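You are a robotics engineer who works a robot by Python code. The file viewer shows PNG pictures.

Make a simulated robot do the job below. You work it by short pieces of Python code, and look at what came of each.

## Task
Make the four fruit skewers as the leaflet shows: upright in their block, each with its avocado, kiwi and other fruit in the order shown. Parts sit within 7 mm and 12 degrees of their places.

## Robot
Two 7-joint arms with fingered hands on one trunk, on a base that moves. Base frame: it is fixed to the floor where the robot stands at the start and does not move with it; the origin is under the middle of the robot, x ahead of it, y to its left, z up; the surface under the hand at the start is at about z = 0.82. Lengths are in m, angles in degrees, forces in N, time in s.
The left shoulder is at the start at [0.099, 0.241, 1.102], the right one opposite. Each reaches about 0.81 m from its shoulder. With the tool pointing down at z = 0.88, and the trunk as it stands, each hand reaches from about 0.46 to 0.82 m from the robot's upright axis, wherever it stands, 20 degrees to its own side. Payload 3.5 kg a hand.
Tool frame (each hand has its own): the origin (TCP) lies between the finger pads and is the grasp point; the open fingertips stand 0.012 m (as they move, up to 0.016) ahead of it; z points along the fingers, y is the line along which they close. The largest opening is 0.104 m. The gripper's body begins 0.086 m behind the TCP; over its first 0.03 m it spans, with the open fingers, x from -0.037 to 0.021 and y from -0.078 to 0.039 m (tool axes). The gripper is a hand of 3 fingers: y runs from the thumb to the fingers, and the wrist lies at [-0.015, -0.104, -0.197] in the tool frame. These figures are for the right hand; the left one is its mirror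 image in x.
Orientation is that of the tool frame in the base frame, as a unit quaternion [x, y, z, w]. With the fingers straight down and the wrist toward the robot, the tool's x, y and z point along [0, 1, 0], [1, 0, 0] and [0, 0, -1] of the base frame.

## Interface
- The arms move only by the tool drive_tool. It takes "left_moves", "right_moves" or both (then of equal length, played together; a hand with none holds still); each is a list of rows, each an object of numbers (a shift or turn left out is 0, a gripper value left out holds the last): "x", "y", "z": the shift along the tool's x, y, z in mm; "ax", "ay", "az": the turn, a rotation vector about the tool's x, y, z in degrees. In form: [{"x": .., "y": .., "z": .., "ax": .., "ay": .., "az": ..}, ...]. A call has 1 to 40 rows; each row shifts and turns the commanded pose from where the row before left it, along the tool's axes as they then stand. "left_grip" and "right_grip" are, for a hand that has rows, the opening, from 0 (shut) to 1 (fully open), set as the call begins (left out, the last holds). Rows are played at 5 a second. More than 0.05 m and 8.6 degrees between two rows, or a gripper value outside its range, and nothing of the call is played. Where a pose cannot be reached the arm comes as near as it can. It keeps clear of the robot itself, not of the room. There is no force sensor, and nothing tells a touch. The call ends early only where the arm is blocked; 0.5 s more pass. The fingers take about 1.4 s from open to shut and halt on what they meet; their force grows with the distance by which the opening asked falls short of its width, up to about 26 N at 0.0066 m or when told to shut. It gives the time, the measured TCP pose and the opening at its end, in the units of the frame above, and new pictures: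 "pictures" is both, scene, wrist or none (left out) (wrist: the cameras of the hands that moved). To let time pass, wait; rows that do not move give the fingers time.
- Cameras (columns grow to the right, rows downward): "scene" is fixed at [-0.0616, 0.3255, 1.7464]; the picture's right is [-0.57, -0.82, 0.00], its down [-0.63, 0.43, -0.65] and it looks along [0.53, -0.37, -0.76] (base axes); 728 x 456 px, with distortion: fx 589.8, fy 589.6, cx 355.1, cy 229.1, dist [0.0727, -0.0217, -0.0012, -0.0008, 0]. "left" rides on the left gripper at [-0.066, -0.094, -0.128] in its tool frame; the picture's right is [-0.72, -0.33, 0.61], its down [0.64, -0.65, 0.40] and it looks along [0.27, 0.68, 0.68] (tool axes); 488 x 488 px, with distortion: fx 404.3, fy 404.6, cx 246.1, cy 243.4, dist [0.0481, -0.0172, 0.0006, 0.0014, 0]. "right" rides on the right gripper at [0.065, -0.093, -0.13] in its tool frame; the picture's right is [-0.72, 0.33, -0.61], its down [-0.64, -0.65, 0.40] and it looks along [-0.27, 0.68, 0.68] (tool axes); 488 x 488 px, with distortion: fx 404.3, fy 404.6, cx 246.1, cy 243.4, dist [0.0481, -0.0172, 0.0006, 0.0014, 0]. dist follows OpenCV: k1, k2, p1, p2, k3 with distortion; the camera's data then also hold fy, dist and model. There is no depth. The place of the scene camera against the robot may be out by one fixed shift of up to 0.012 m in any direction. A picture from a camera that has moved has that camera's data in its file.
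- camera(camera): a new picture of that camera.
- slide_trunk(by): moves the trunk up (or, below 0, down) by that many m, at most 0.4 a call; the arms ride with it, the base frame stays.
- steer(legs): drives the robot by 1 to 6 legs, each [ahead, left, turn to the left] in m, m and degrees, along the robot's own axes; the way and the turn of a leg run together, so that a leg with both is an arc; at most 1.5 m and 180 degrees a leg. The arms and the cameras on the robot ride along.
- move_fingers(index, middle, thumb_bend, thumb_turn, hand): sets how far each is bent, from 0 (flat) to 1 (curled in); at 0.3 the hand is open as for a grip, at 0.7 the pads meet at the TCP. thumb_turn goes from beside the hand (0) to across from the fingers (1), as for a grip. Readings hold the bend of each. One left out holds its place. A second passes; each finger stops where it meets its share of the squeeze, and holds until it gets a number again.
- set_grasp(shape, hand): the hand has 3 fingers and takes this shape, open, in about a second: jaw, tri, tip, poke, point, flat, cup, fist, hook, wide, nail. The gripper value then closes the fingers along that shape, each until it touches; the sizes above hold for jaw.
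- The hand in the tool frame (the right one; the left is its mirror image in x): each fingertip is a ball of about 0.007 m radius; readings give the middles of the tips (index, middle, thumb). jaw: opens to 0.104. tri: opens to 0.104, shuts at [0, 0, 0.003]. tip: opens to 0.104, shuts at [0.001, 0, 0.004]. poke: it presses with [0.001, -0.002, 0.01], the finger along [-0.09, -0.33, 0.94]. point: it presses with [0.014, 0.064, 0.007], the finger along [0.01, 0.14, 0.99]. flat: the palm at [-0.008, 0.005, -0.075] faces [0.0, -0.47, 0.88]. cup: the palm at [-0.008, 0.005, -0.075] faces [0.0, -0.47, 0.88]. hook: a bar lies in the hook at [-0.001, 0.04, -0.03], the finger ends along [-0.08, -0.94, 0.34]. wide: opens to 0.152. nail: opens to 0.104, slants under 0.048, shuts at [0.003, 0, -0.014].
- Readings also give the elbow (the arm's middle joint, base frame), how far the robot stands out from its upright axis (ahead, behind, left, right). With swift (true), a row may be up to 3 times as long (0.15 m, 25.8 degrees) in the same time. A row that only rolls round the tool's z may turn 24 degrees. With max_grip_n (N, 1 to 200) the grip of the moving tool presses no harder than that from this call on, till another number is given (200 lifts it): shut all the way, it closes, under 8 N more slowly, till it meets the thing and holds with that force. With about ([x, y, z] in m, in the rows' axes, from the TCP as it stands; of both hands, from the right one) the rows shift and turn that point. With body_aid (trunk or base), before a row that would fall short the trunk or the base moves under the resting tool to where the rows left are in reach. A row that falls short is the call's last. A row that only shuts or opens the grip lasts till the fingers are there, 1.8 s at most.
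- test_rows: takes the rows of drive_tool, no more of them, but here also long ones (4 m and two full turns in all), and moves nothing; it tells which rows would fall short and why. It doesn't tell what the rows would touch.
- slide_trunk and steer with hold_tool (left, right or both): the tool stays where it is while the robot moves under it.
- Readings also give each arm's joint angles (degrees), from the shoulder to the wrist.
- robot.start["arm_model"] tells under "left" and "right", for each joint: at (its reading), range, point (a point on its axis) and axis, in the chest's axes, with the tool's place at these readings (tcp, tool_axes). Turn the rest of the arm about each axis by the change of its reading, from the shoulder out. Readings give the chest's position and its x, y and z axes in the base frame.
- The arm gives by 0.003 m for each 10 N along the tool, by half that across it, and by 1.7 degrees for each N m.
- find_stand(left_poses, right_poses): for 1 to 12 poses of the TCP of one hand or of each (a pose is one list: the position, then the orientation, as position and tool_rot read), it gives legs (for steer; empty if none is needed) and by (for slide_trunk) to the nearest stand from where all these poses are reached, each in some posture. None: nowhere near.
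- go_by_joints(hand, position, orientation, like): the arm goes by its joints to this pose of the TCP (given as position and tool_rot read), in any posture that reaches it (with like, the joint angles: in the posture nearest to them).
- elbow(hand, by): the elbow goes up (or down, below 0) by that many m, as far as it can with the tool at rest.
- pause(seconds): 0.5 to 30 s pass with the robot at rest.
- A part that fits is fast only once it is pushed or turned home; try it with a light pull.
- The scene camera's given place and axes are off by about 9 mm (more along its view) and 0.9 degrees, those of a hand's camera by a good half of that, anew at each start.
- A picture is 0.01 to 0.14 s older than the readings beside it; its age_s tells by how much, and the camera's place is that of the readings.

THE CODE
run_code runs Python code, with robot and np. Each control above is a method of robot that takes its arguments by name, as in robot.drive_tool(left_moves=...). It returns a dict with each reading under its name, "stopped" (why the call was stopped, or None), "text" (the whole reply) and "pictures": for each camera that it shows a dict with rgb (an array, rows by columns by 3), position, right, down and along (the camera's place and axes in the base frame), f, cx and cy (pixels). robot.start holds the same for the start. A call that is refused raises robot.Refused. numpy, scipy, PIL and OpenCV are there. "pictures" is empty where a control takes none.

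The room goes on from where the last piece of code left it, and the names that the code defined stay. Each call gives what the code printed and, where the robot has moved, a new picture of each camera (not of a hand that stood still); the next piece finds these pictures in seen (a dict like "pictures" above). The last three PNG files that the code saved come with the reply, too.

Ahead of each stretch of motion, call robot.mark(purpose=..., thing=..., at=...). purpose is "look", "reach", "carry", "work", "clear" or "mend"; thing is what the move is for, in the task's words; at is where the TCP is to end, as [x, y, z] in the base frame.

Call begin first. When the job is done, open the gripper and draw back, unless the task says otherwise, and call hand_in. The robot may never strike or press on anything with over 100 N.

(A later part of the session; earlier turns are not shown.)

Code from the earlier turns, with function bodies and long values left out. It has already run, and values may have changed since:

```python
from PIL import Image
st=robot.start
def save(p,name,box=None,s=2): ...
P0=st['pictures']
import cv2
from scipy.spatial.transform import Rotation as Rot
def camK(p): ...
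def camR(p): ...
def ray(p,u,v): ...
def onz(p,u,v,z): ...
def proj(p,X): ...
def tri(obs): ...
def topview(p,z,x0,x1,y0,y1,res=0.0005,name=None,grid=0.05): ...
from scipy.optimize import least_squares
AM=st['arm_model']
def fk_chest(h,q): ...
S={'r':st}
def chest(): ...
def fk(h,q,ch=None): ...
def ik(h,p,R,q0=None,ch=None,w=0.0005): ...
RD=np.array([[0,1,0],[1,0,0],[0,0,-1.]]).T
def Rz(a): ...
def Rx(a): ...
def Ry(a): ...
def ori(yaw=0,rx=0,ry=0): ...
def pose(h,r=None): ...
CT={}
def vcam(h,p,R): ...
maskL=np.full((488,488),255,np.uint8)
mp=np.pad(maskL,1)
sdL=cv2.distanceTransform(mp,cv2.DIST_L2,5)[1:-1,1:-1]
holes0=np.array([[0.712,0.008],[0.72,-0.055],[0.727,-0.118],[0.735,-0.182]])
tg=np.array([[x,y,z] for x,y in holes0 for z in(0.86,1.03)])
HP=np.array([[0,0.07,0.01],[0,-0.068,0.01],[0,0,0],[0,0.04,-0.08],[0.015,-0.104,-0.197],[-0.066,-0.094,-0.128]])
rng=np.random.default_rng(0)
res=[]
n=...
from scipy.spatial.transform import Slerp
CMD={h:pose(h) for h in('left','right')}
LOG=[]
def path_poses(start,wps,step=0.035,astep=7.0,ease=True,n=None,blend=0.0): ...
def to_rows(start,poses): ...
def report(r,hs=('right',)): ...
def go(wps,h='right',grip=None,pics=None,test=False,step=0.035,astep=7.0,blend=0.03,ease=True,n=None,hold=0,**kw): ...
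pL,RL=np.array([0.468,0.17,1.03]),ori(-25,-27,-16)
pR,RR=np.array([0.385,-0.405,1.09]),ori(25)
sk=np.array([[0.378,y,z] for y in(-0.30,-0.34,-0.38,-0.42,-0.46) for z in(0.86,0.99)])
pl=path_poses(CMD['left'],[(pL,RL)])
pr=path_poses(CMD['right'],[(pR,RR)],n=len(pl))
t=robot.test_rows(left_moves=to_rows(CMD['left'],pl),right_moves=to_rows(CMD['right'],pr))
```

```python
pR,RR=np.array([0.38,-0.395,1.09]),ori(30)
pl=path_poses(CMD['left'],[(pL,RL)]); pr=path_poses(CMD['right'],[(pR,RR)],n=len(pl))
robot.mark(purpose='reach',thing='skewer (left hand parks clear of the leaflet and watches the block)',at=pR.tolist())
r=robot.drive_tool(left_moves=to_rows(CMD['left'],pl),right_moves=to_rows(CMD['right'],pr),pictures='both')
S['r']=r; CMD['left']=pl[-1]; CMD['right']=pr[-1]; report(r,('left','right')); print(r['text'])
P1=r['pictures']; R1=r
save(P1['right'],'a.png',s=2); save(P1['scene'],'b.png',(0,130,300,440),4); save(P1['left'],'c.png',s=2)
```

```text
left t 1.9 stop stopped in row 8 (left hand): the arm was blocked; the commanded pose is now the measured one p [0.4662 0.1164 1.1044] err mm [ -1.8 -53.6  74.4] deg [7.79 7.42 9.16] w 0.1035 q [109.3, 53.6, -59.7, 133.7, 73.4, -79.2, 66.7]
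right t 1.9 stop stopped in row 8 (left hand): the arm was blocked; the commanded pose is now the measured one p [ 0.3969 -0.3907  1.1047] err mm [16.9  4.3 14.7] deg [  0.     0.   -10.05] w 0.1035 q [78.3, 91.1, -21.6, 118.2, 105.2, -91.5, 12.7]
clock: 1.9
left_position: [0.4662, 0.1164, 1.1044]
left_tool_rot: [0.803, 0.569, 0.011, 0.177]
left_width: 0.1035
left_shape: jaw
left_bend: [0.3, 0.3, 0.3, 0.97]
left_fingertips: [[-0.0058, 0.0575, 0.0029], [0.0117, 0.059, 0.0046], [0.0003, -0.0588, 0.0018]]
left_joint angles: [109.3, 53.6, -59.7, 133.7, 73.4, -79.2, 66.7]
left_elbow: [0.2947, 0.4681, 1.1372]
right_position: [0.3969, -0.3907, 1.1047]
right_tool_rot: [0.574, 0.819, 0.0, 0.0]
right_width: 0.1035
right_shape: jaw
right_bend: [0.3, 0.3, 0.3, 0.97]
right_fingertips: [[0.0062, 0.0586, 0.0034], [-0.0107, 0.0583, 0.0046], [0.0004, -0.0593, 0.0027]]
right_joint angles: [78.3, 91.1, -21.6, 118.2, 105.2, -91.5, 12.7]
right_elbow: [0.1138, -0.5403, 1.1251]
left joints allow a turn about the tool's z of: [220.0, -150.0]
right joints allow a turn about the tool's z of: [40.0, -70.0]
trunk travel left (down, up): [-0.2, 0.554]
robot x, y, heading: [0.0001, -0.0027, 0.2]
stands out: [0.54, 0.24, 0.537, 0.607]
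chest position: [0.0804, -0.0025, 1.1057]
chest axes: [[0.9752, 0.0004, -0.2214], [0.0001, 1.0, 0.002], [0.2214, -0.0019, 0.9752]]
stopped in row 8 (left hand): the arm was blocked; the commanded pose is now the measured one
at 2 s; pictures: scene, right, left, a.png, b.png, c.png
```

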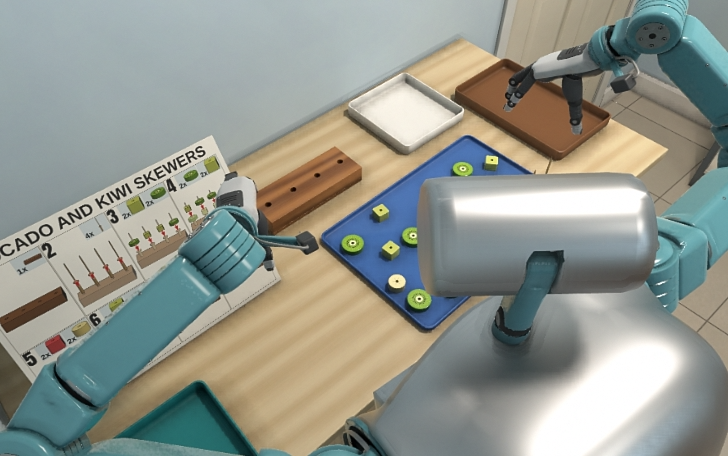

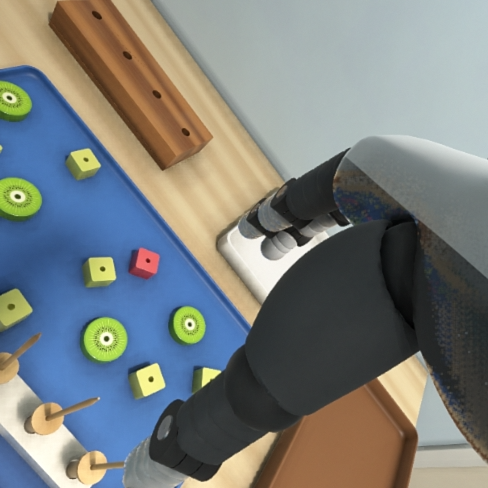

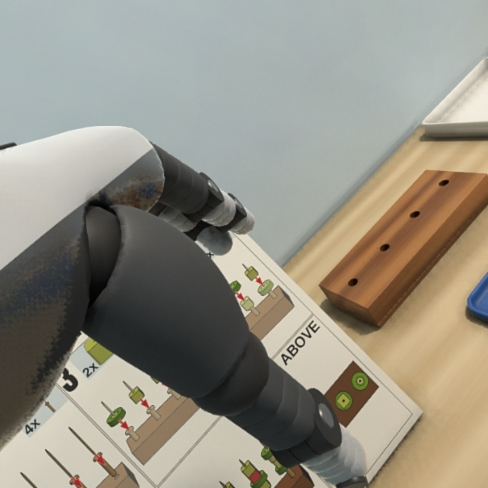

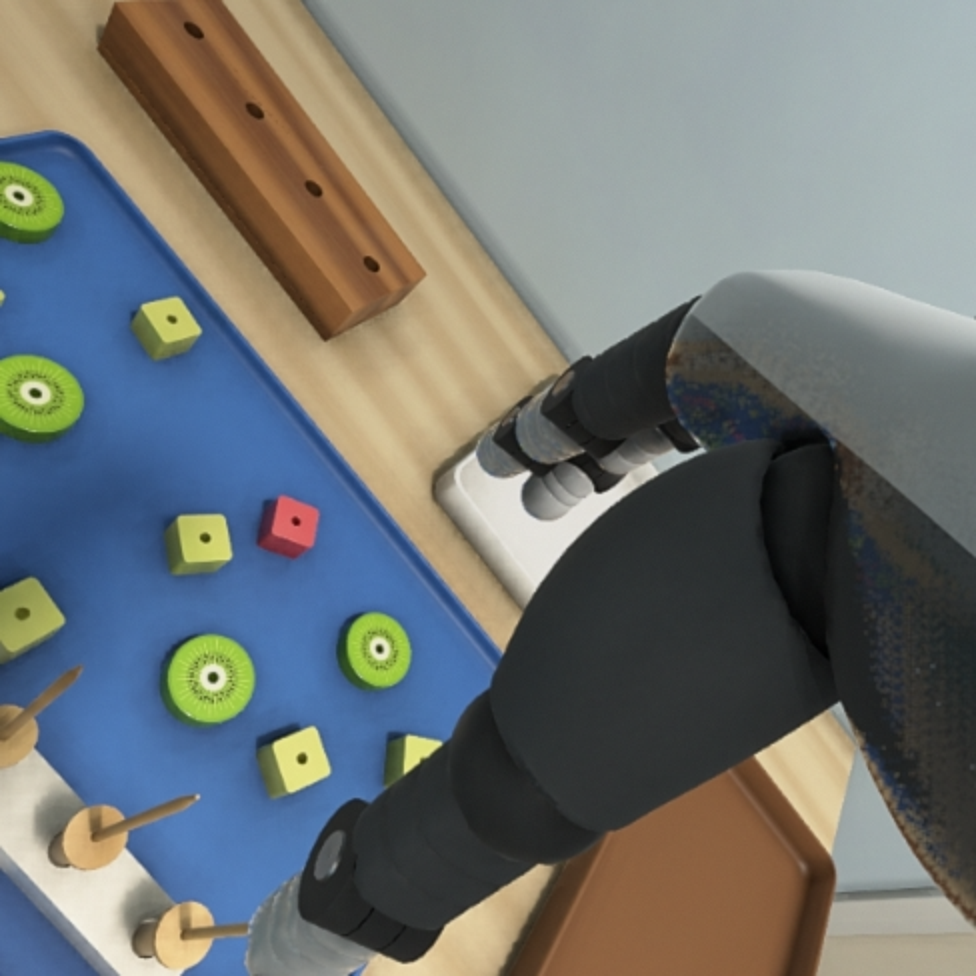

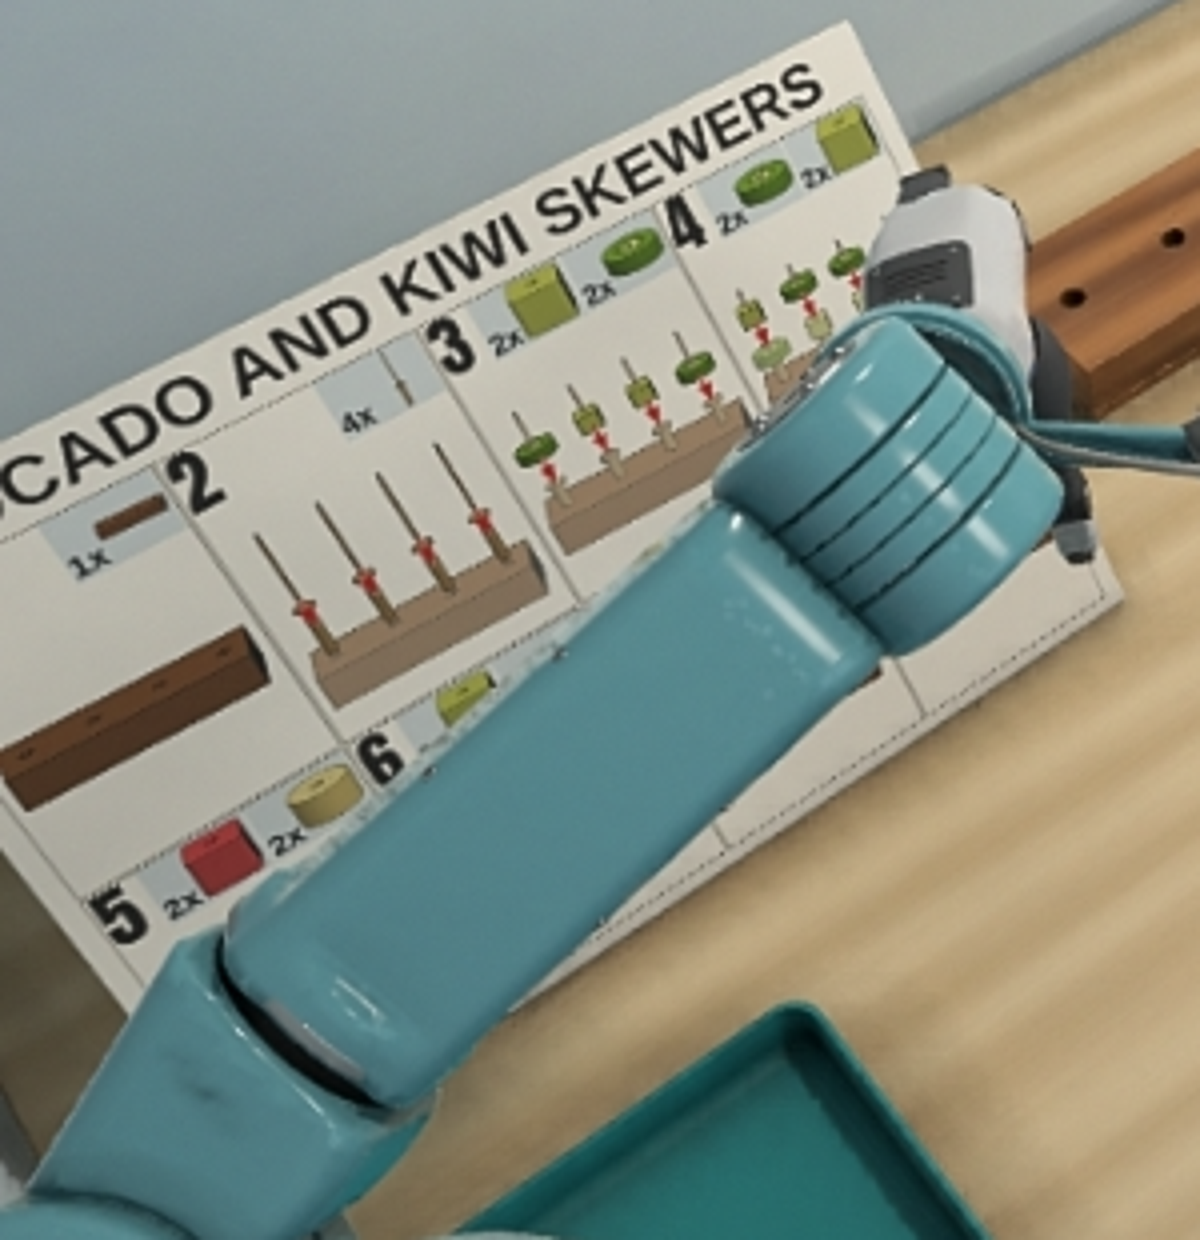

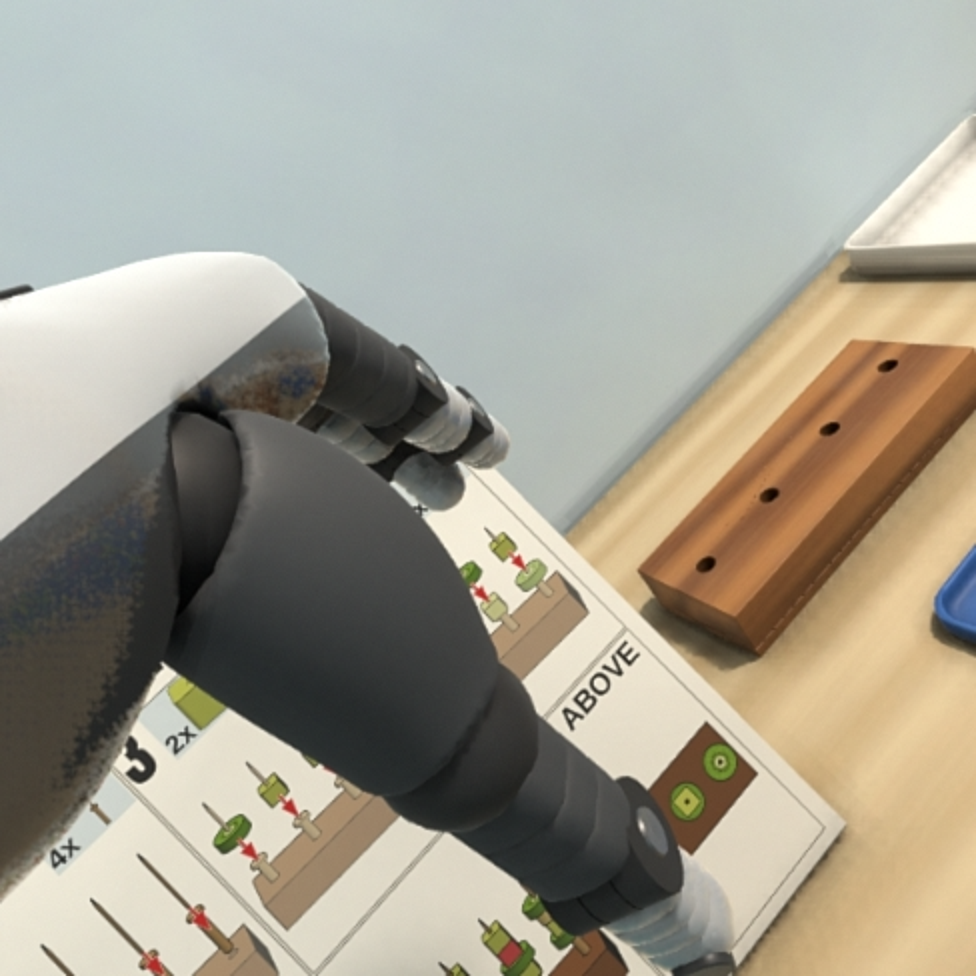

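```python
for h in('left','right'): CMD[h]=pose(h)
def zoom(p,box,s,name=None,pts=None,tick=10):
    im=Image.fromarray(np.asarray(p['rgb']).astype(np.uint8)).crop(box)
    im=np.array(im.resize((int(im.width*s),int(im.height*s)),Image.BICUBIC))
    f=lambda u,v:(int(round((u-box[0]+0.5)*s-0.5)),int(round((v-box[1]+0.5)*s-0.5)))
    if tick:
        for u in range(int(np.ceil(box[0]/tick))*tick,box[2],tick):
            x=f(u,0)[0]; cv2.line(im,(x,0),(x,8),(255,255,0),1); cv2.putText(im,str(u),(x-12,20),0,0.38,(255,255,0),1)
        for v in range(int(np.ceil(box[1]/tick))*tick,box[3],tick):
            y=f(0,v)[1]; cv2.line(im,(0,y),(8,y),(255,255,0),1); cv2.putText(im,str(v),(10,y+4),0,0.38,(255,255,0),1)
    if pts is not None:
        for u,v in pts:
            if abs(u)<2000: cv2.drawMarker(im,f(u,v),(255,0,255),cv2.MARKER_CROSS,9,1)
    if name: Image.fromarray(im).save(name)
    return im
def blob(p,u,v,r=7):
    """sub-pixel centre of a dark spot"""
    g=np.asarray(p['rgb']).astype(float)[...,:2].mean(-1)
    for _ in range(2):
        u0,v0=int(round(u)),int(round(v)); x0,y0=max(0,u0-r),max(0,v0-r)
        w=g[y0:v0+r+1,x0:u0+r+1]; W=cv2.resize(w,None,fx=6,fy=6,interpolation=cv2.INTER_CUBIC)
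        yy,xx=np.mgrid[:W.shape[0],:W.shape[1]]; X=(xx+0.5)/6-0.5+x0; Y=(yy+0.5)/6-0.5+y0
        d=np.hypot(X-u,Y-v); near=d<r*0.45; lo=W[near].min(); hi=np.percentile(W[d<r],70)
        n,lab=cv2.connectedComponents((W<lo+0.6*(hi-lo)).astype(np.uint8))
        k=lab[near][np.argmin(W[near])]; m=lab==k
        u,v=X[m].mean(),Y[m].mean()
    return round(u,2),round(v,2),round(2*np.sqrt(m.sum()/36/np.pi),1)
A=dict(k1=(147.5,318.3),a1=(183,364.5),a2=(124.5,387),k2=(67.5,365),a3=(40,297.5),r1=(86,271),h4=(83,110),h3=(35,73))
B=dict(k1=(189.5,324.5),a2=(151,379),k2=(106.5,338.5),a3=(102.5,269),r1=(148,260.5),h4=(186,132),h3=(156.5,94),h2=(127.5,55),h1=(97,15),a4=(86,159.5),k3=(17.5,196.5),k4=(9,98),a5=(11,306.5))
OA={k:blob(P0['right'],*v) for k,v in A.items()}; OB={k:blob(P1['right'],*v) for k,v in B.items()}
for k in OA:
    if k in OB: print(k,OA[k],OB[k],tri([(P0['right'],*OA[k][:2]),(P1['right'],*OB[k][:2])]))
zoom(P1['right'],(0,320,140,488),7,'a.png'); zoom(P0['right'],(0,420,140,488),7,'b.png'); zoom(P1['scene'],(490,130,590,190),10,'c.png')
```

```text
k1 (np.float64(146.95), np.float64(317.81), np.float64(4.3)) (np.float64(189.33), np.float64(324.03), np.float64(4.1)) (array([ 0.5781, -0.4119,  0.8091]), [array([-0.2,  0. ]), array([0.3, 0. ])])
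a2 (np.float64(124.25), np.float64(386.55), np.float64(5.4)) (np.float64(150.59), np.float64(378.89), np.float64(5.4)) (array([ 0.4929, -0.4297,  0.818 ]), [array([-0.3,  0.1]), array([0.3, 0.1])])
k2 (np.float64(67.23), np.float64(364.52), np.float64(5.8)) (np.float64(106.06), np.float64(338.34), np.float64(5.6)) (array([ 0.4817, -0.367 ,  0.8106]), [array([-0.5,  0.1]), array([0.5, 0.1])])
a3 (np.float64(39.43), np.float64(297.2), np.float64(5.8)) (np.float64(102.16), np.float64(268.5), np.float64(5.2)) (array([ 0.5174, -0.3014,  0.8218]), [array([-0.6,  0.1]), array([0.5, 0.1])])
r1 (np.float64(85.35), np.float64(270.53), np.float64(5.0)) (np.float64(147.57), np.float64(260.25), np.float64(4.3)) (array([ 0.5723, -0.3186,  0.8215]), [array([-0.5,  0. ]), array([0.5, 0.1])])
h4 (np.float64(82.21), np.float64(110.6), np.float64(9.1)) (np.float64(185.08), np.float64(131.82), np.float64(7.4)) (array([ 0.7454, -0.1829,  0.8363]), [array([-0.4, -0. ]), array([0.3, 0.1])])
h3 (np.float64(34.42), np.float64(72.84), np.float64(9.9)) (np.float64(156.24), np.float64(94.0), np.float64(7.6)) (array([ 0.7387, -0.116 ,  0.8372]), [array([-0.6, -0.1]), array([0.4, 0.1])])
at 2 s; pictures: a.png, b.png, c.png
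```

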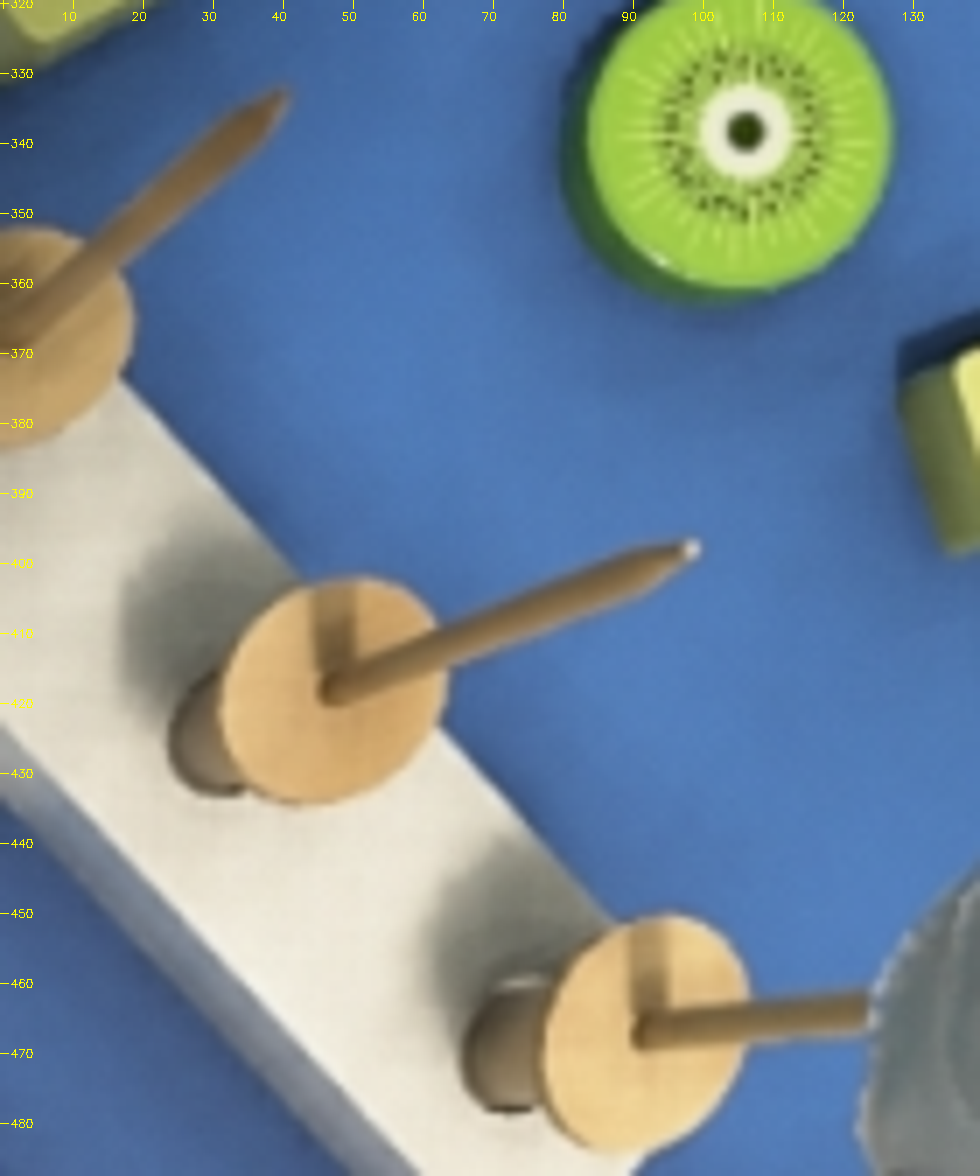

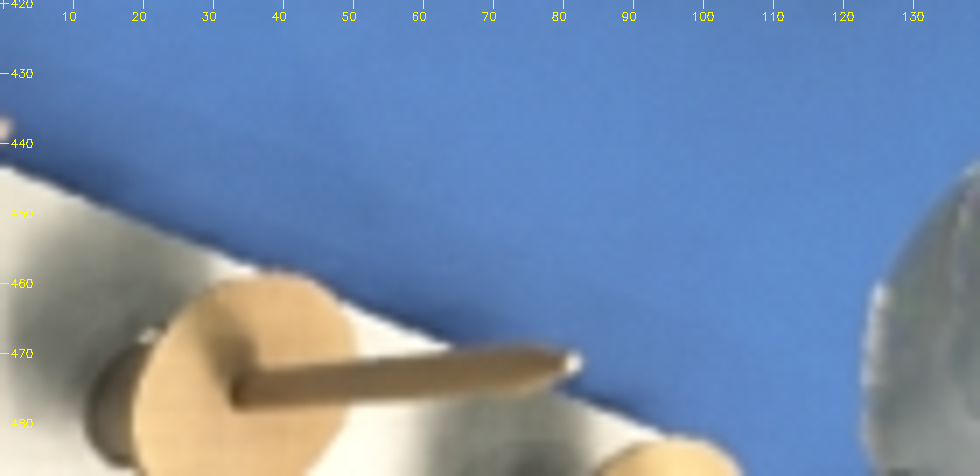

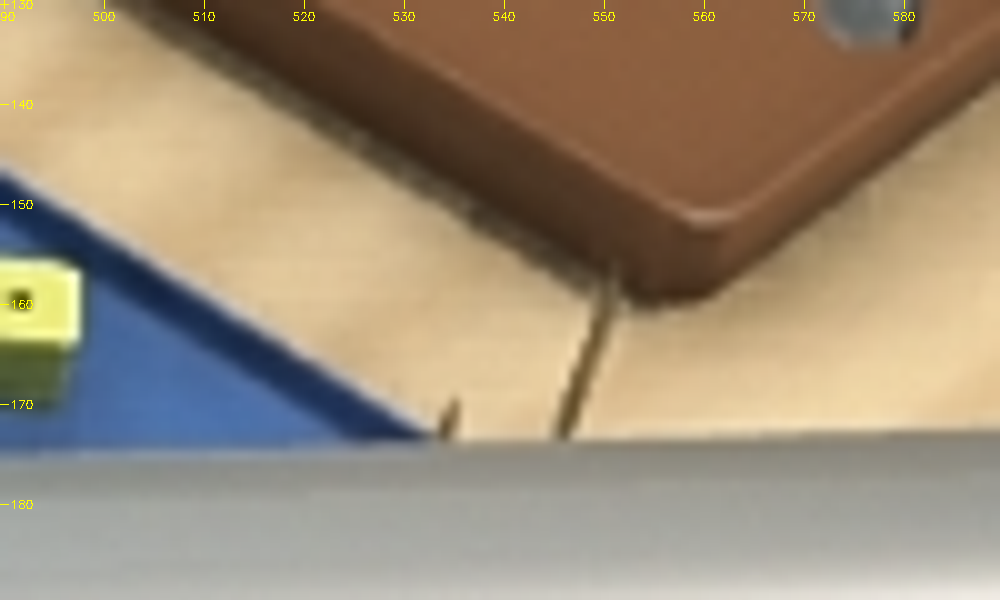

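```python
print(tri([(P0['right'],34.2,475.5),(P1['right'],47,418.2)]))
print(tri([(P0['right'],81.3,471.3),(P1['right'],98.4,398)]))
print(tri([(P0['right'],0,438),(P1['right'],40.5,333)]))
print('scene tips',tri([(P0['scene'],535,169.5),(P1['right'],98.4,398),(P0['right'],81.3,471.3)]))
def vert(p,xy,u,v):
    o=p['position'];d=ray(p,u,v); t=((np.array(xy)-o[:2])@d[:2])/(d[:2]@d[:2]); return o+t*d
for z in (0.86,0.87,0.88):
    c=onz(P1['right'],47,418.2,z); c2=onz(P1['right'],91.5,467,z); c0=onz(P1['right'],2,368,z)
    print(z,c0,c,c2,'tip',vert(P1['right'],c[:2],98.4,398),vert(P1['right'],c0[:2],40.5,333),'hole',vert(P1['right'],c[:2],32,424.5),vert(P1['right'],c2[:2],74,470))
topview(P1['right'],0.87,0.32,0.46,-0.48,-0.28,0.0002,'a.png',0.02)
topview(P1['right'],0.845,0.66,0.80,-0.24,0.06,0.00025,'b.png',0.02)
topview(P1['left'],0.845,0.66,0.80,-0.24,0.06,0.00025,'c.png',0.02)
```

```text
(array([ 0.3829, -0.3906,  0.8652]), [array([-0.8,  0.3]), array([0.8, 0.1])])
(array([ 0.383 , -0.3912,  0.9719]), [array([-0.7,  0.2]), array([0.7, 0.1])])
(array([ 0.3766, -0.3393,  0.974 ]), [array([-1.2,  0.4]), array([1.1, 0.1])])
scene tips (array([ 0.382 , -0.3854,  0.9938]), [array([4.7, 3.2]), array([  7.8, -13.1]), array([ 2.9, -4.4])])
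0.86 [ 0.3785 -0.3379  0.86  ] [ 0.3839 -0.3906  0.86  ] [ 0.39   -0.4439  0.86  ] tip [ 0.3837 -0.3913  0.9691] [ 0.3786 -0.3383  0.9668] hole [ 0.3839 -0.3907  0.815 ] [ 0.3895 -0.4445  0.8178]
0.87 [ 0.3761 -0.3385  0.87  ] [ 0.3813 -0.3898  0.87  ] [ 0.3872 -0.4416  0.87  ] tip [ 0.3811 -0.3904  0.9762] [ 0.3762 -0.3389  0.974 ] hole [ 0.3813 -0.3898  0.8262] [ 0.3868 -0.4422  0.829 ]
0.88 [ 0.3736 -0.339   0.88  ] [ 0.3787 -0.389   0.88  ] [ 0.3845 -0.4394  0.88  ] tip [ 0.3785 -0.3896  0.9833] [ 0.3737 -0.3394  0.9811] hole [ 0.3787 -0.389   0.8374] [ 0.384  -0.4399  0.8401]
at 2 s; pictures: a.png, b.png, c.png
```

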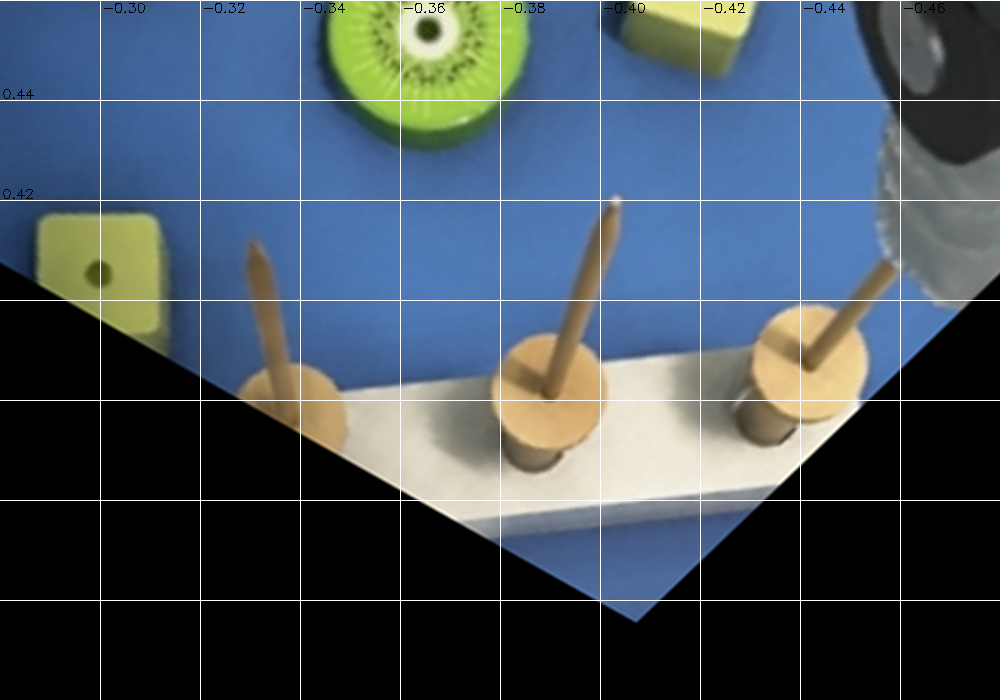

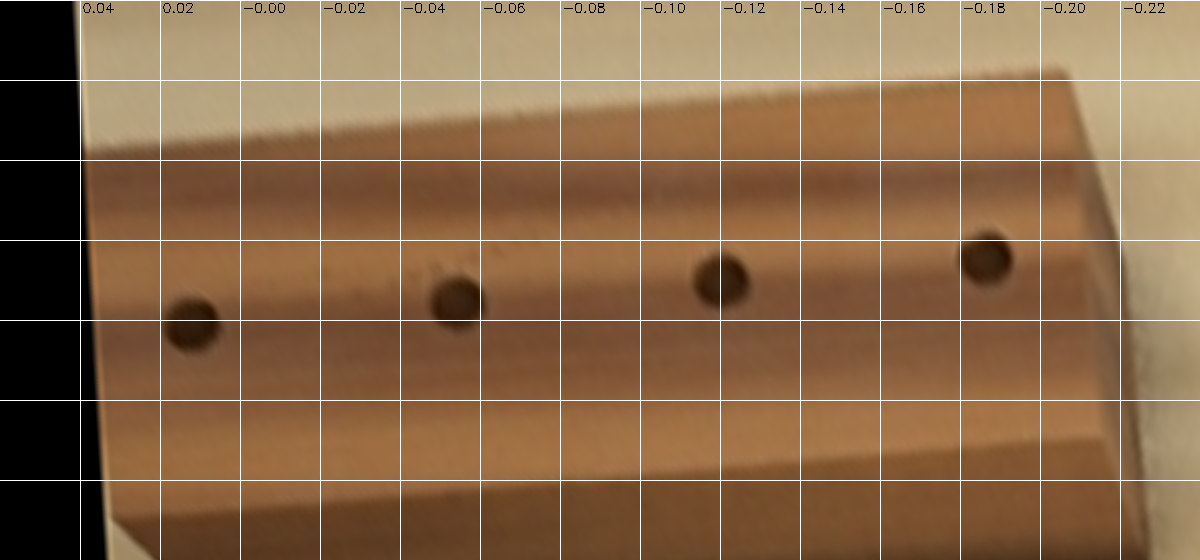

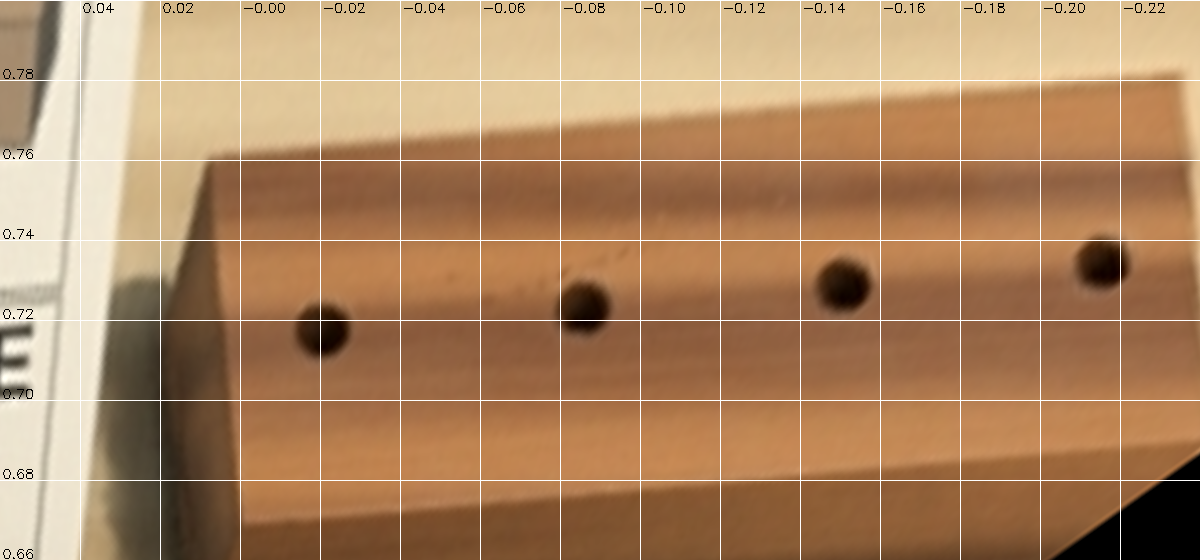

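```python
V={}; OBS=[]
def addview(name,cam,p,r=None):
    V[name]=dict(cam=cam,p=p,tool=None if cam=='scene' else pose(cam,r))
def obs(view,pt,u,v,s=0.4):
    global OBS
    OBS=[o for o in OBS if not(o[0]==view and o[1]==pt)]; OBS.append((view,pt,float(u),float(v),s))
def obsb(view,pt,u,v,r=7,s=0.4):
    b=blob(V[view]['p'],u,v,r); obs(view,pt,b[0],b[1],s); return b
CAL={c:np.zeros(6) for c in('scene','left','right')}
def corr(p,c):
    q=dict(p); M=camR(p); U,_,Vt=np.linalg.svd(M); M=U@Vt
    q['position']=np.array(p['position'])+M.T@c[:3]
    q['right'],q['down'],q['along']=Rot.from_rotvec(c[3:6]).as_matrix().T@M
    return q
def cal(p,cam='right'): return corr(p,CAL[cam])
addview('r0','right',P0['right'],st); addview('r1','right',P1['right'],R1); addview('l0','left',P0['left'],st); addview('l1','left',P1['left'],R1); addview('s1','scene',P1['scene'])
for k,v in OA.items(): obs('r0',k,*v[:2])
for k,v in OB.items(): obs('r1',k,*v[:2])
for k,v in dict(h1=(383,248.5),h2=(418.5,217),h3=(456,183)).items(): print(obsb('l0',k,*v))
for k,v in dict(h1=(353,282),h2=(384.5,247),h3=(414.5,214),h4=(443.5,182.5)).items(): print(obsb('l1',k,*v))
for k,v in dict(h1=(268,204),h2=(293,189),h3=(317,175),h4=(340,161.5),k1=(462.5,168.5),a1=(491.5,159.5),a4=(380.5,210),k4=(352.5,243),a6=(390.5,247.5),k3=(413.5,235.5),b1=(397,281.5),k5=(419,298.5)).items(): print(k,obsb('s1',k,*v,r=5 if k[0]=='h' else 3))
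obs('r0','s3d',34.2,475.5,0.7);obs('r1','s3d',47,418.2,0.7);obs('r0','s3t',81.3,471.3,0.6);obs('r1','s3t',98.4,398,0.6);obs('r1','s2t',40.5,333,0.7)
obs('r1','s4d',91.5,467,0.7)
PT={}
def cls(k):
    if k[0]=='s': return 's'+k[2:]
    return k[0]
Z0=dict(k=0.838,a=0.85,r=0.85,b=0.84,h=0.865,sd=0.885,st=0.99)
ZT=dict(Z0); EXTRA=[]
def bundle(verbose=True,fix=None):
    global ZT
    names=sorted({o[1] for o in OBS}); views=sorted({o[0] for o in OBS}); cams=['scene','left','right']
    for k in names:
        if k not in PT:
            o=[o for o in OBS if o[1]==k][-1]; PT[k]=onz(cal(V[o[0]]['p'],V[o[0]]['cam']),o[2],o[3],ZT.get(cls(k),0.85))
    zk=sorted(Z0)
    x0=np.r_[np.concatenate([CAL[c] for c in cams]),np.zeros(6*len(views)),np.concatenate([PT[k] for k in names]),[ZT[k] for k in zk]]
    ni={k:i for i,k in enumerate(names)}
    byv={v:[o for o in OBS if o[0]==v] for v in views}
    def un(x):
        C={c:x[6*i:6*i+6] for i,c in enumerate(cams)}; D=x[18:18+6*len(views)].reshape(-1,6)
        X=x[18+6*len(views):len(x)-len(zk)].reshape(-1,3); return C,D,X,dict(zip(zk,x[-len(zk):]))
    def f(x,detail=False):
        C,D,X,Z=un(x); out=[]; det=[]
        for i,v in enumerate(views):
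            p=corr(V[v]['p'],C[V[v]['cam']]+D[i]); oo=byv[v]
            e=proj(p,X[[ni[o[1]] for o in oo]])-np.array([o[2:4] for o in oo])
            out.append((e/np.array([o[4] for o in oo])[:,None]).ravel()); det+= [(v,o[1],ee) for o,ee in zip(oo,e)]
            k=3 if v in('r0','l0') else 1
            out.append(D[i]/np.r_[[0.0004*k]*3,[np.radians(0.06*k)]*3])
        out+= [C['scene']/np.r_[0.008,0.008,0.012,[np.radians(0.7)]*3],C['left']/np.r_[0.003,0.003,0.005,[np.radians(0.4)]*3],C['right']/np.r_[0.003,0.003,0.005,[np.radians(0.4)]*3]]
        out.append([(X[ni[k],2]-Z[cls(k)])/0.0003 for k in names if cls(k) in Z])
        out.append([(Z[k]-Z0[k])/0.05 for k in zk])
        H=X[[ni['h%d'%i] for i in(1,2,3,4)]]; out.append(((H[2:]-2*H[1:-1]+H[:-2])/0.0002).ravel())
        Pn={k:X[ni[k]] for k in names}
        for e in EXTRA: out.append(np.atleast_1d(e(C,Pn,Z)))
        return det if detail else np.concatenate([np.asarray(o,float) for o in out])
    s=least_squares(f,x0,x_scale=0.001,loss='soft_l1',f_scale=2.0,max_nfev=40)
    C,D,X,Z=un(s.x); ZT=Z
    for c in cams: CAL[c]=C[c].copy()
    for k in names: PT[k]=X[ni[k]].copy()
    for i,v in enumerate(views): V[v]['D']=D[i].copy()
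    cov=np.linalg.inv(s.jac.T@s.jac); sd=un(np.sqrt(np.diag(cov)))
    if verbose:
        for c in cams: print(c,np.round(C[c][:3]*1000,1),np.round(np.degrees(C[c][3:]),2),'+-',np.round(sd[0][c][:3]*1000,1),np.round(np.degrees(sd[0][c][3:]),2))
        print({k:round(float(v),4) for k,v in Z.items()},'cost',round(s.cost,1),'n',len(OBS))
        if verbose>1:
            for k in names: print(k,PT[k],np.round(sd[2][ni[k]]*1000,1))
        print('big',[(v,k,np.round(e,1).tolist()) for v,k,e in f(s.x,True) if np.abs(e).max()>1.0])
bundle(2)
```

```text
(np.float64(382.94), np.float64(248.45), np.float64(8.5))
(np.float64(418.18), np.float64(216.67), np.float64(8.6))
(np.float64(455.59), np.float64(183.02), np.float64(8.9))
(np.float64(352.74), np.float64(281.88), np.float64(8.4))
(np.float64(384.49), np.float64(247.15), np.float64(7.7))
(np.float64(414.71), np.float64(214.07), np.float64(7.5))
(np.float64(443.71), np.float64(182.5), np.float64(7.3))
h1 (np.float64(267.89), np.float64(204.14), np.float64(5.4))
h2 (np.float64(292.96), np.float64(189.14), np.float64(5.0))
h3 (np.float64(316.89), np.float64(174.87), np.float64(4.9))
h4 (np.float64(339.74), np.float64(161.2), np.float64(4.7))
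k1 (np.float64(462.54), np.float64(168.19), np.float64(2.0))
a1 (np.float64(491.57), np.float64(159.52), np.float64(2.2))
a4 (np.float64(380.38), np.float64(209.63), np.float64(2.5))
k4 (np.float64(352.26), np.float64(242.52), np.float64(2.4))
a6 (np.float64(390.39), np.float64(247.08), np.float64(2.5))
k3 (np.float64(412.81), np.float64(235.12), np.float64(2.2))
b1 (np.float64(396.58), np.float64(280.79), np.float64(2.6))
k5 (np.float64(418.88), np.float64(298.42), np.float64(2.7))
scene [ 2.5 -1.3 12. ] [-0.04  0.68  1.31] +- [6.1 6.6 7.7] [0.32 0.3  0.28]
left [-2.1  1.3 -1.6] [-0.1  -0.25 -0.12] +- [2.9 2.8 3.7] [0.32 0.32 0.27]
right [2.9 2.6 3.2] [-0.24  0.39 -0.34] +- [2.7 2.7 3.3] [0.28 0.3  0.25]
{'a': 0.844, 'b': 0.84, 'h': 0.8581, 'k': 0.8363, 'r': 0.8444, 'sd': 0.8872, 'st': 0.9857} cost 6.5 n 46
a1 [ 0.5405 -0.479   0.844 ] [3.2 3.4 3.7]
a2 [ 0.4838 -0.4326  0.844 ] [3.  3.  3.7]
a3 [ 0.5081 -0.312   0.844 ] [2.9 2.6 3.7]
a4 [ 0.5683 -0.1935  0.844 ] [3.2 2.6 3.7]
a5 [ 0.4175 -0.3032  0.844 ] [2.8 2.5 3.7]
a6 [ 0.4796 -0.1495  0.844 ] [3.1 2.7 3.7]
b1 [ 0.4127 -0.1115  0.84  ] [26.3 24.2 50. ]
h1 [ 0.7049 -0.0115  0.8581] [3.8 3.1 3.7]
h2 [ 0.7106 -0.0746  0.8581] [3.7 2.9 3.7]
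h3 [ 0.7164 -0.1377  0.8581] [3.7 2.8 3.7]
h4 [ 0.7222 -0.2007  0.858 ] [3.8 2.9 3.7]
k1 [ 0.5635 -0.4161  0.8363] [3.3 3.1 3.7]
k2 [ 0.4735 -0.3738  0.8363] [2.9 2.7 3.7]
k3 [ 0.482  -0.2079  0.8363] [2.9 2.5 3.6]
k4 [ 0.5377 -0.1006  0.8363] [3.2 2.7 3.6]
k5 [ 0.3602 -0.1215  0.8363] [3.1 2.8 3.7]
r1 [ 0.5598 -0.3284  0.8444] [3.7 2.7 5.1]
s2t [ 0.3755 -0.3461  0.9857] [2.7 2.5 3.8]
s3d [ 0.3807 -0.3955  0.8872] [3.  2.7 5.1]
s3t [ 0.3811 -0.3954  0.9857] [2.8 2.5 3.8]
s4d [ 0.3864 -0.4448  0.8872] [3.1 3.1 5.1]
big []
at 2 s; pictures: none, as the robot has not moved
```

```python
sc=cal(P1['scene'],'scene')
for y,x in((-0.297,0.370),(-0.346,0.3755),(-0.3955,0.381),(-0.445,0.3864),(-0.494,0.392)): print(y,proj(sc,np.array([x,y,0.9857])))
for nm,p in dict(s1=(0.370,-0.297),s2=(0.3755,-0.346),s3=(0.381,-0.3955),s4=(0.3864,-0.445)).items():
    for z in (0.94,1.05):
        o=[]
        for yaw in (5,20,35,50,65):
            q,ep,er=ik('right',np.array([*p,z]),ori(yaw)); o.append((yaw,round(ep),round(q[3]),round(q[5])))
        print(nm,z,o)
robot.mark(purpose='reach',thing='skewer',at=[0.386,-0.445,0.94])
r=robot.set_grasp(shape='tip',hand='right'); S['r']=r; print(r['text'])
```

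```text
-0.297 [499.5836 196.9391]
-0.346 [517.3535 183.1067]
-0.3955 [534.6836 169.6628]
-0.445 [551.4485 156.7289]
-0.494 [567.3755 144.2937]
s1 0.94 [(5, 21, 144, -76), (20, 12, 144, -76), (35, 1, 144, -52), (50, 0, 138, -53), (65, 0, 132, -60)]
s1 1.05 [(5, 0, 144, -98), (20, 0, 140, -85), (35, 0, 136, -78), (50, 0, 130, -79), (65, 0, 125, -85)]
s2 0.94 [(5, 8, 144, -82), (20, 0, 143, -50), (35, 0, 137, -50), (50, 0, 131, -55), (65, 0, 125, -62)]
s2 1.05 [(5, 0, 139, -82), (20, 0, 134, -75), (35, 0, 129, -74), (50, 0, 123, -77), (65, 0, 117, -85)]
s3 0.94 [(5, 0, 140, -52), (20, 0, 134, -48), (35, 0, 128, -51), (50, 0, 122, -58), (65, 0, 116, -67)]
s3 1.05 [(5, 0, 132, -75), (20, 0, 127, -72), (35, 0, 121, -74), (50, 0, 115, -80), (65, 0, 109, -88)]
s4 0.94 [(5, 0, 131, -48), (20, 0, 125, -49), (35, 0, 118, -55), (50, 0, 112, -63), (65, 0, 105, -73)]
s4 1.05 [(5, 0, 123, -72), (20, 0, 118, -73), (35, 0, 111, -77), (50, 0, 105, -84), (65, 0, 98, -94)]
clock: 2.8
left_position: [0.4662, 0.1165, 1.1045]
left_tool_rot: [0.803, 0.569, 0.011, 0.177]
left_width: 0.1035
left_shape: jaw
left_bend: [0.3, 0.3, 0.3, 0.97]
left_fingertips: [[-0.0058, 0.0575, 0.0029], [0.0117, 0.059, 0.0046], [0.0003, -0.0588, 0.0018]]
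left_joint angles: [109.4, 53.5, -59.7, 133.7, 73.5, -79.2, 66.7]
left_elbow: [0.2975, 0.4703, 1.1387]
right_position: [0.3969, -0.3902, 1.1034]
right_tool_rot: [0.575, 0.818, 0.0, 0.0]
right_width: 0.0979
right_shape: tip
right_bend: [0.31, 0.9, 0.3, 0.97]
right_fingertips: [[0.0, 0.0583, 0.0023], [-0.0089, -0.0026, -0.0429], [0.0004, -0.0593, 0.0027]]
right_joint angles: [78.2, 91.2, -21.7, 118.4, 105.2, -91.3, 12.7]
right_elbow: [0.1136, -0.541, 1.1246]
trunk travel left (down, up): [-0.2, 0.554]
robot x, y, heading: [0.0001, -0.0026, 0.2]
stands out: [0.54, 0.24, 0.537, 0.607]
chest position: [0.0804, -0.0025, 1.1056]
chest axes: [[0.9752, 0.0004, -0.2214], [0.0, 1.0, 0.002], [0.2214, -0.0019, 0.9752]]
at 3 s; pictures: scene, right
```

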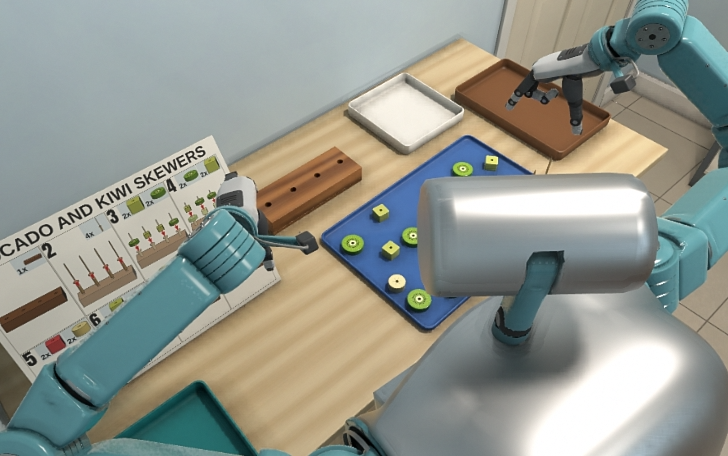

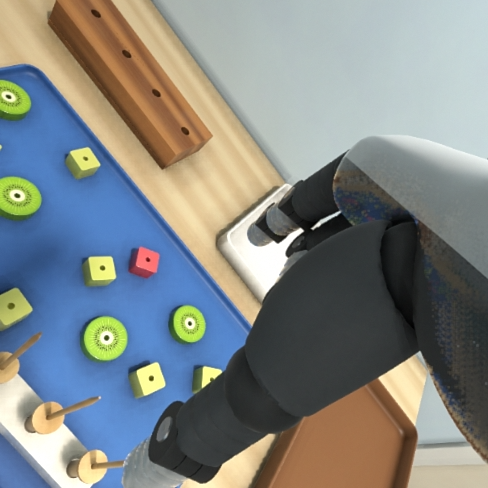

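```python
P2=dict(seen); R2=S['r']
def toolcam(c=None,h='right'):
    p=dict(P0[h]); p['position']=CTm[h][0]; p['right'],p['down'],p['along']=CTm[h][1]
    return corr(p,CAL[h] if c is None else c)
CTm={}
for h in('left','right'):
    p,R=pose(h,R1); c=P1[h]; CTm[h]=(R.T@(c['position']-p),camR(c)@R); print(CTm[h])
def ballpts(c,X,r=0.007,n=16):
    d=np.array(X)-c['position']; d/=np.linalg.norm(d); a=np.cross(d,[0.3,0.5,0.1]); a/=np.linalg.norm(a); b=np.cross(d,a)
    t=np.linspace(0,2*np.pi,n,endpoint=False)
    return proj(c,np.vstack([X,np.array(X)+r*(np.outer(np.cos(t),a)+np.outer(np.sin(t),b))]))
tc=toolcam()
pts=np.vstack([ballpts(tc,X) for X in R1['right_fingertips']])
zoom(P1['right'],(220,180,340,280),8,'a.png',pts)
pts2=np.vstack([ballpts(tc,X) for X in R2['right_fingertips']])
zoom(P2['right'],(220,180,340,280),8,'b.png',pts2)
zoom(P2['right'],(110,390,230,488),8,'c.png',pts2)
```

```text
(array([-0.0643, -0.0935, -0.1277]), array([[-0.7187, -0.3247,  0.615 ],
       [ 0.6412, -0.6516,  0.4052],
       [ 0.2692,  0.6854,  0.6765]]))
(array([ 0.0672, -0.0931, -0.13  ]), array([[-0.7189,  0.3268, -0.6134],
       [-0.6412, -0.6525,  0.4037],
       [-0.2683,  0.6836,  0.6787]]))
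at 3 s; pictures: a.png, b.png, c.png
```

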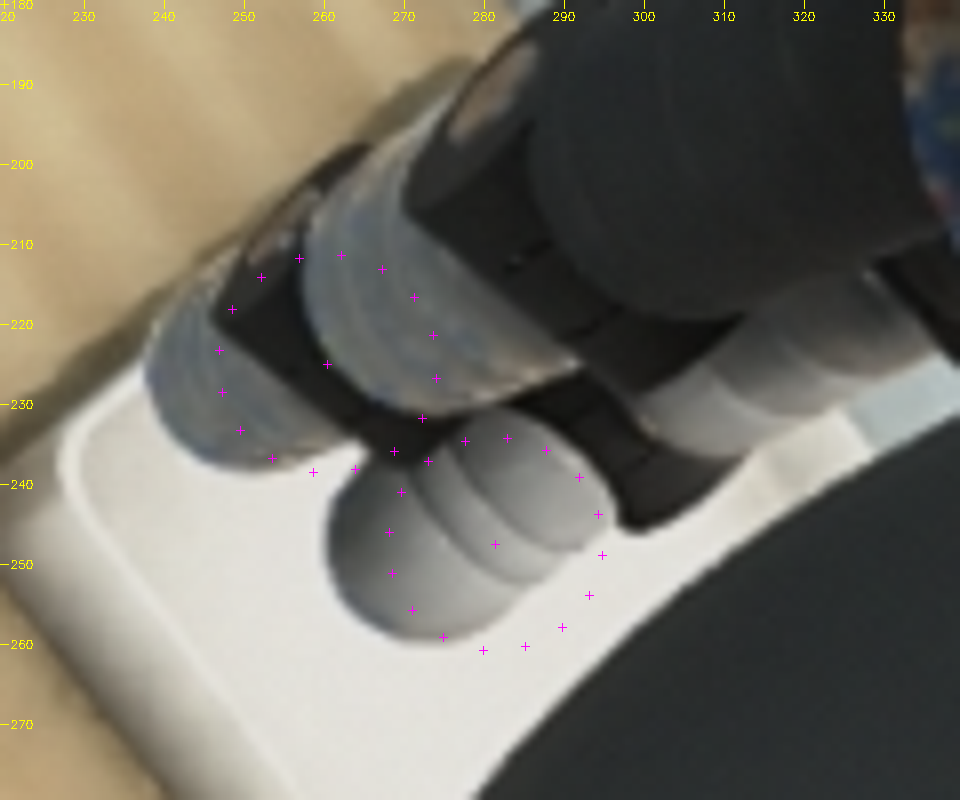

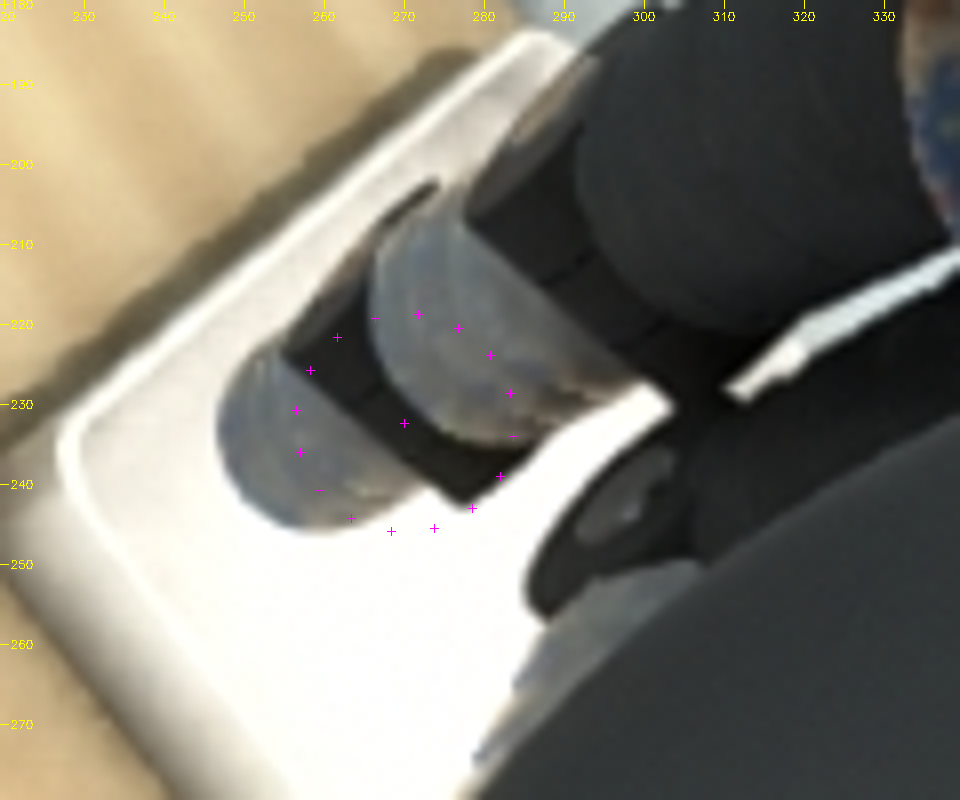

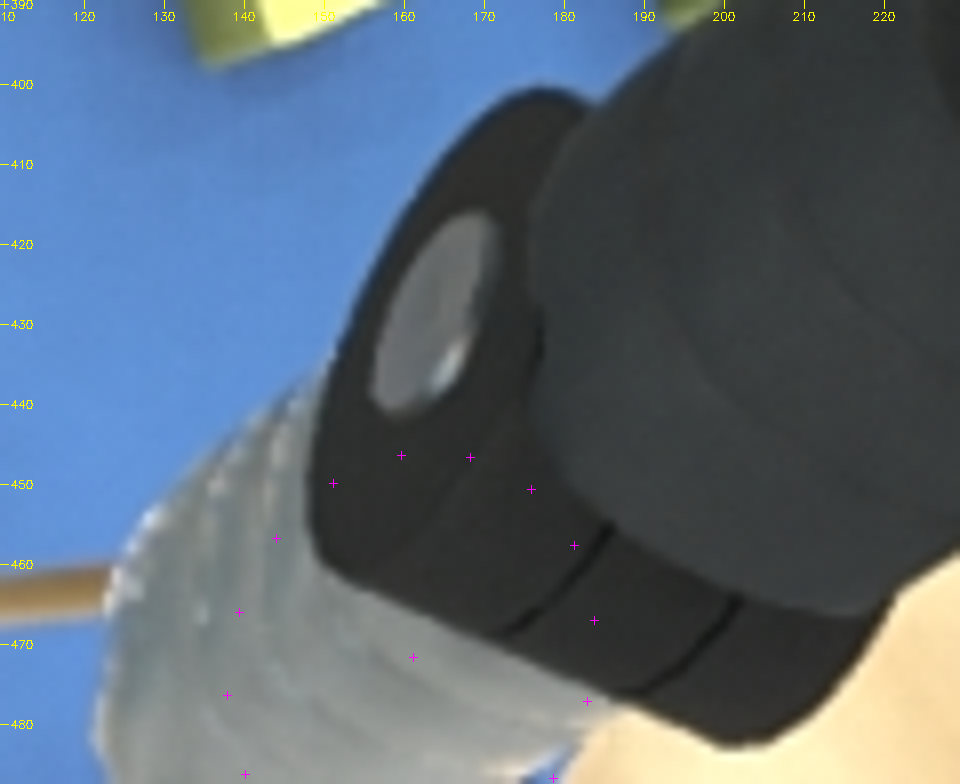

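```python
p,R=pose('right',R2); c=P2['right']; print(R.T@(c['position']-p),camR(c)@R, c['position'],P1['right']['position'])
r_=robot.camera(camera='right'); print(r_['text']); c=r_['pictures']['right']; print(R.T@(c['position']-p))
r_=robot.camera(camera='left'); c=r_['pictures']['left']; p,R=pose('left',R2); print(R.T@(c['position']-p), c['position'],P1['left']['position']); PL2=c
```

```text
[ 0.0654 -0.0942 -0.1302] [[-0.7183  0.3278 -0.6137]
 [-0.6424 -0.6515  0.4038]
 [-0.2674  0.6842  0.6785]] [ 0.2861 -0.3606  1.2336] [ 0.2865 -0.3593  1.2347]
taken
[ 0.0655 -0.0943 -0.1302]
[-0.0643 -0.0934 -0.1278] [0.3306 0.1193 1.2084] [0.3305 0.1192 1.2081]
at 5 s; pictures: none, as the robot has not moved
```

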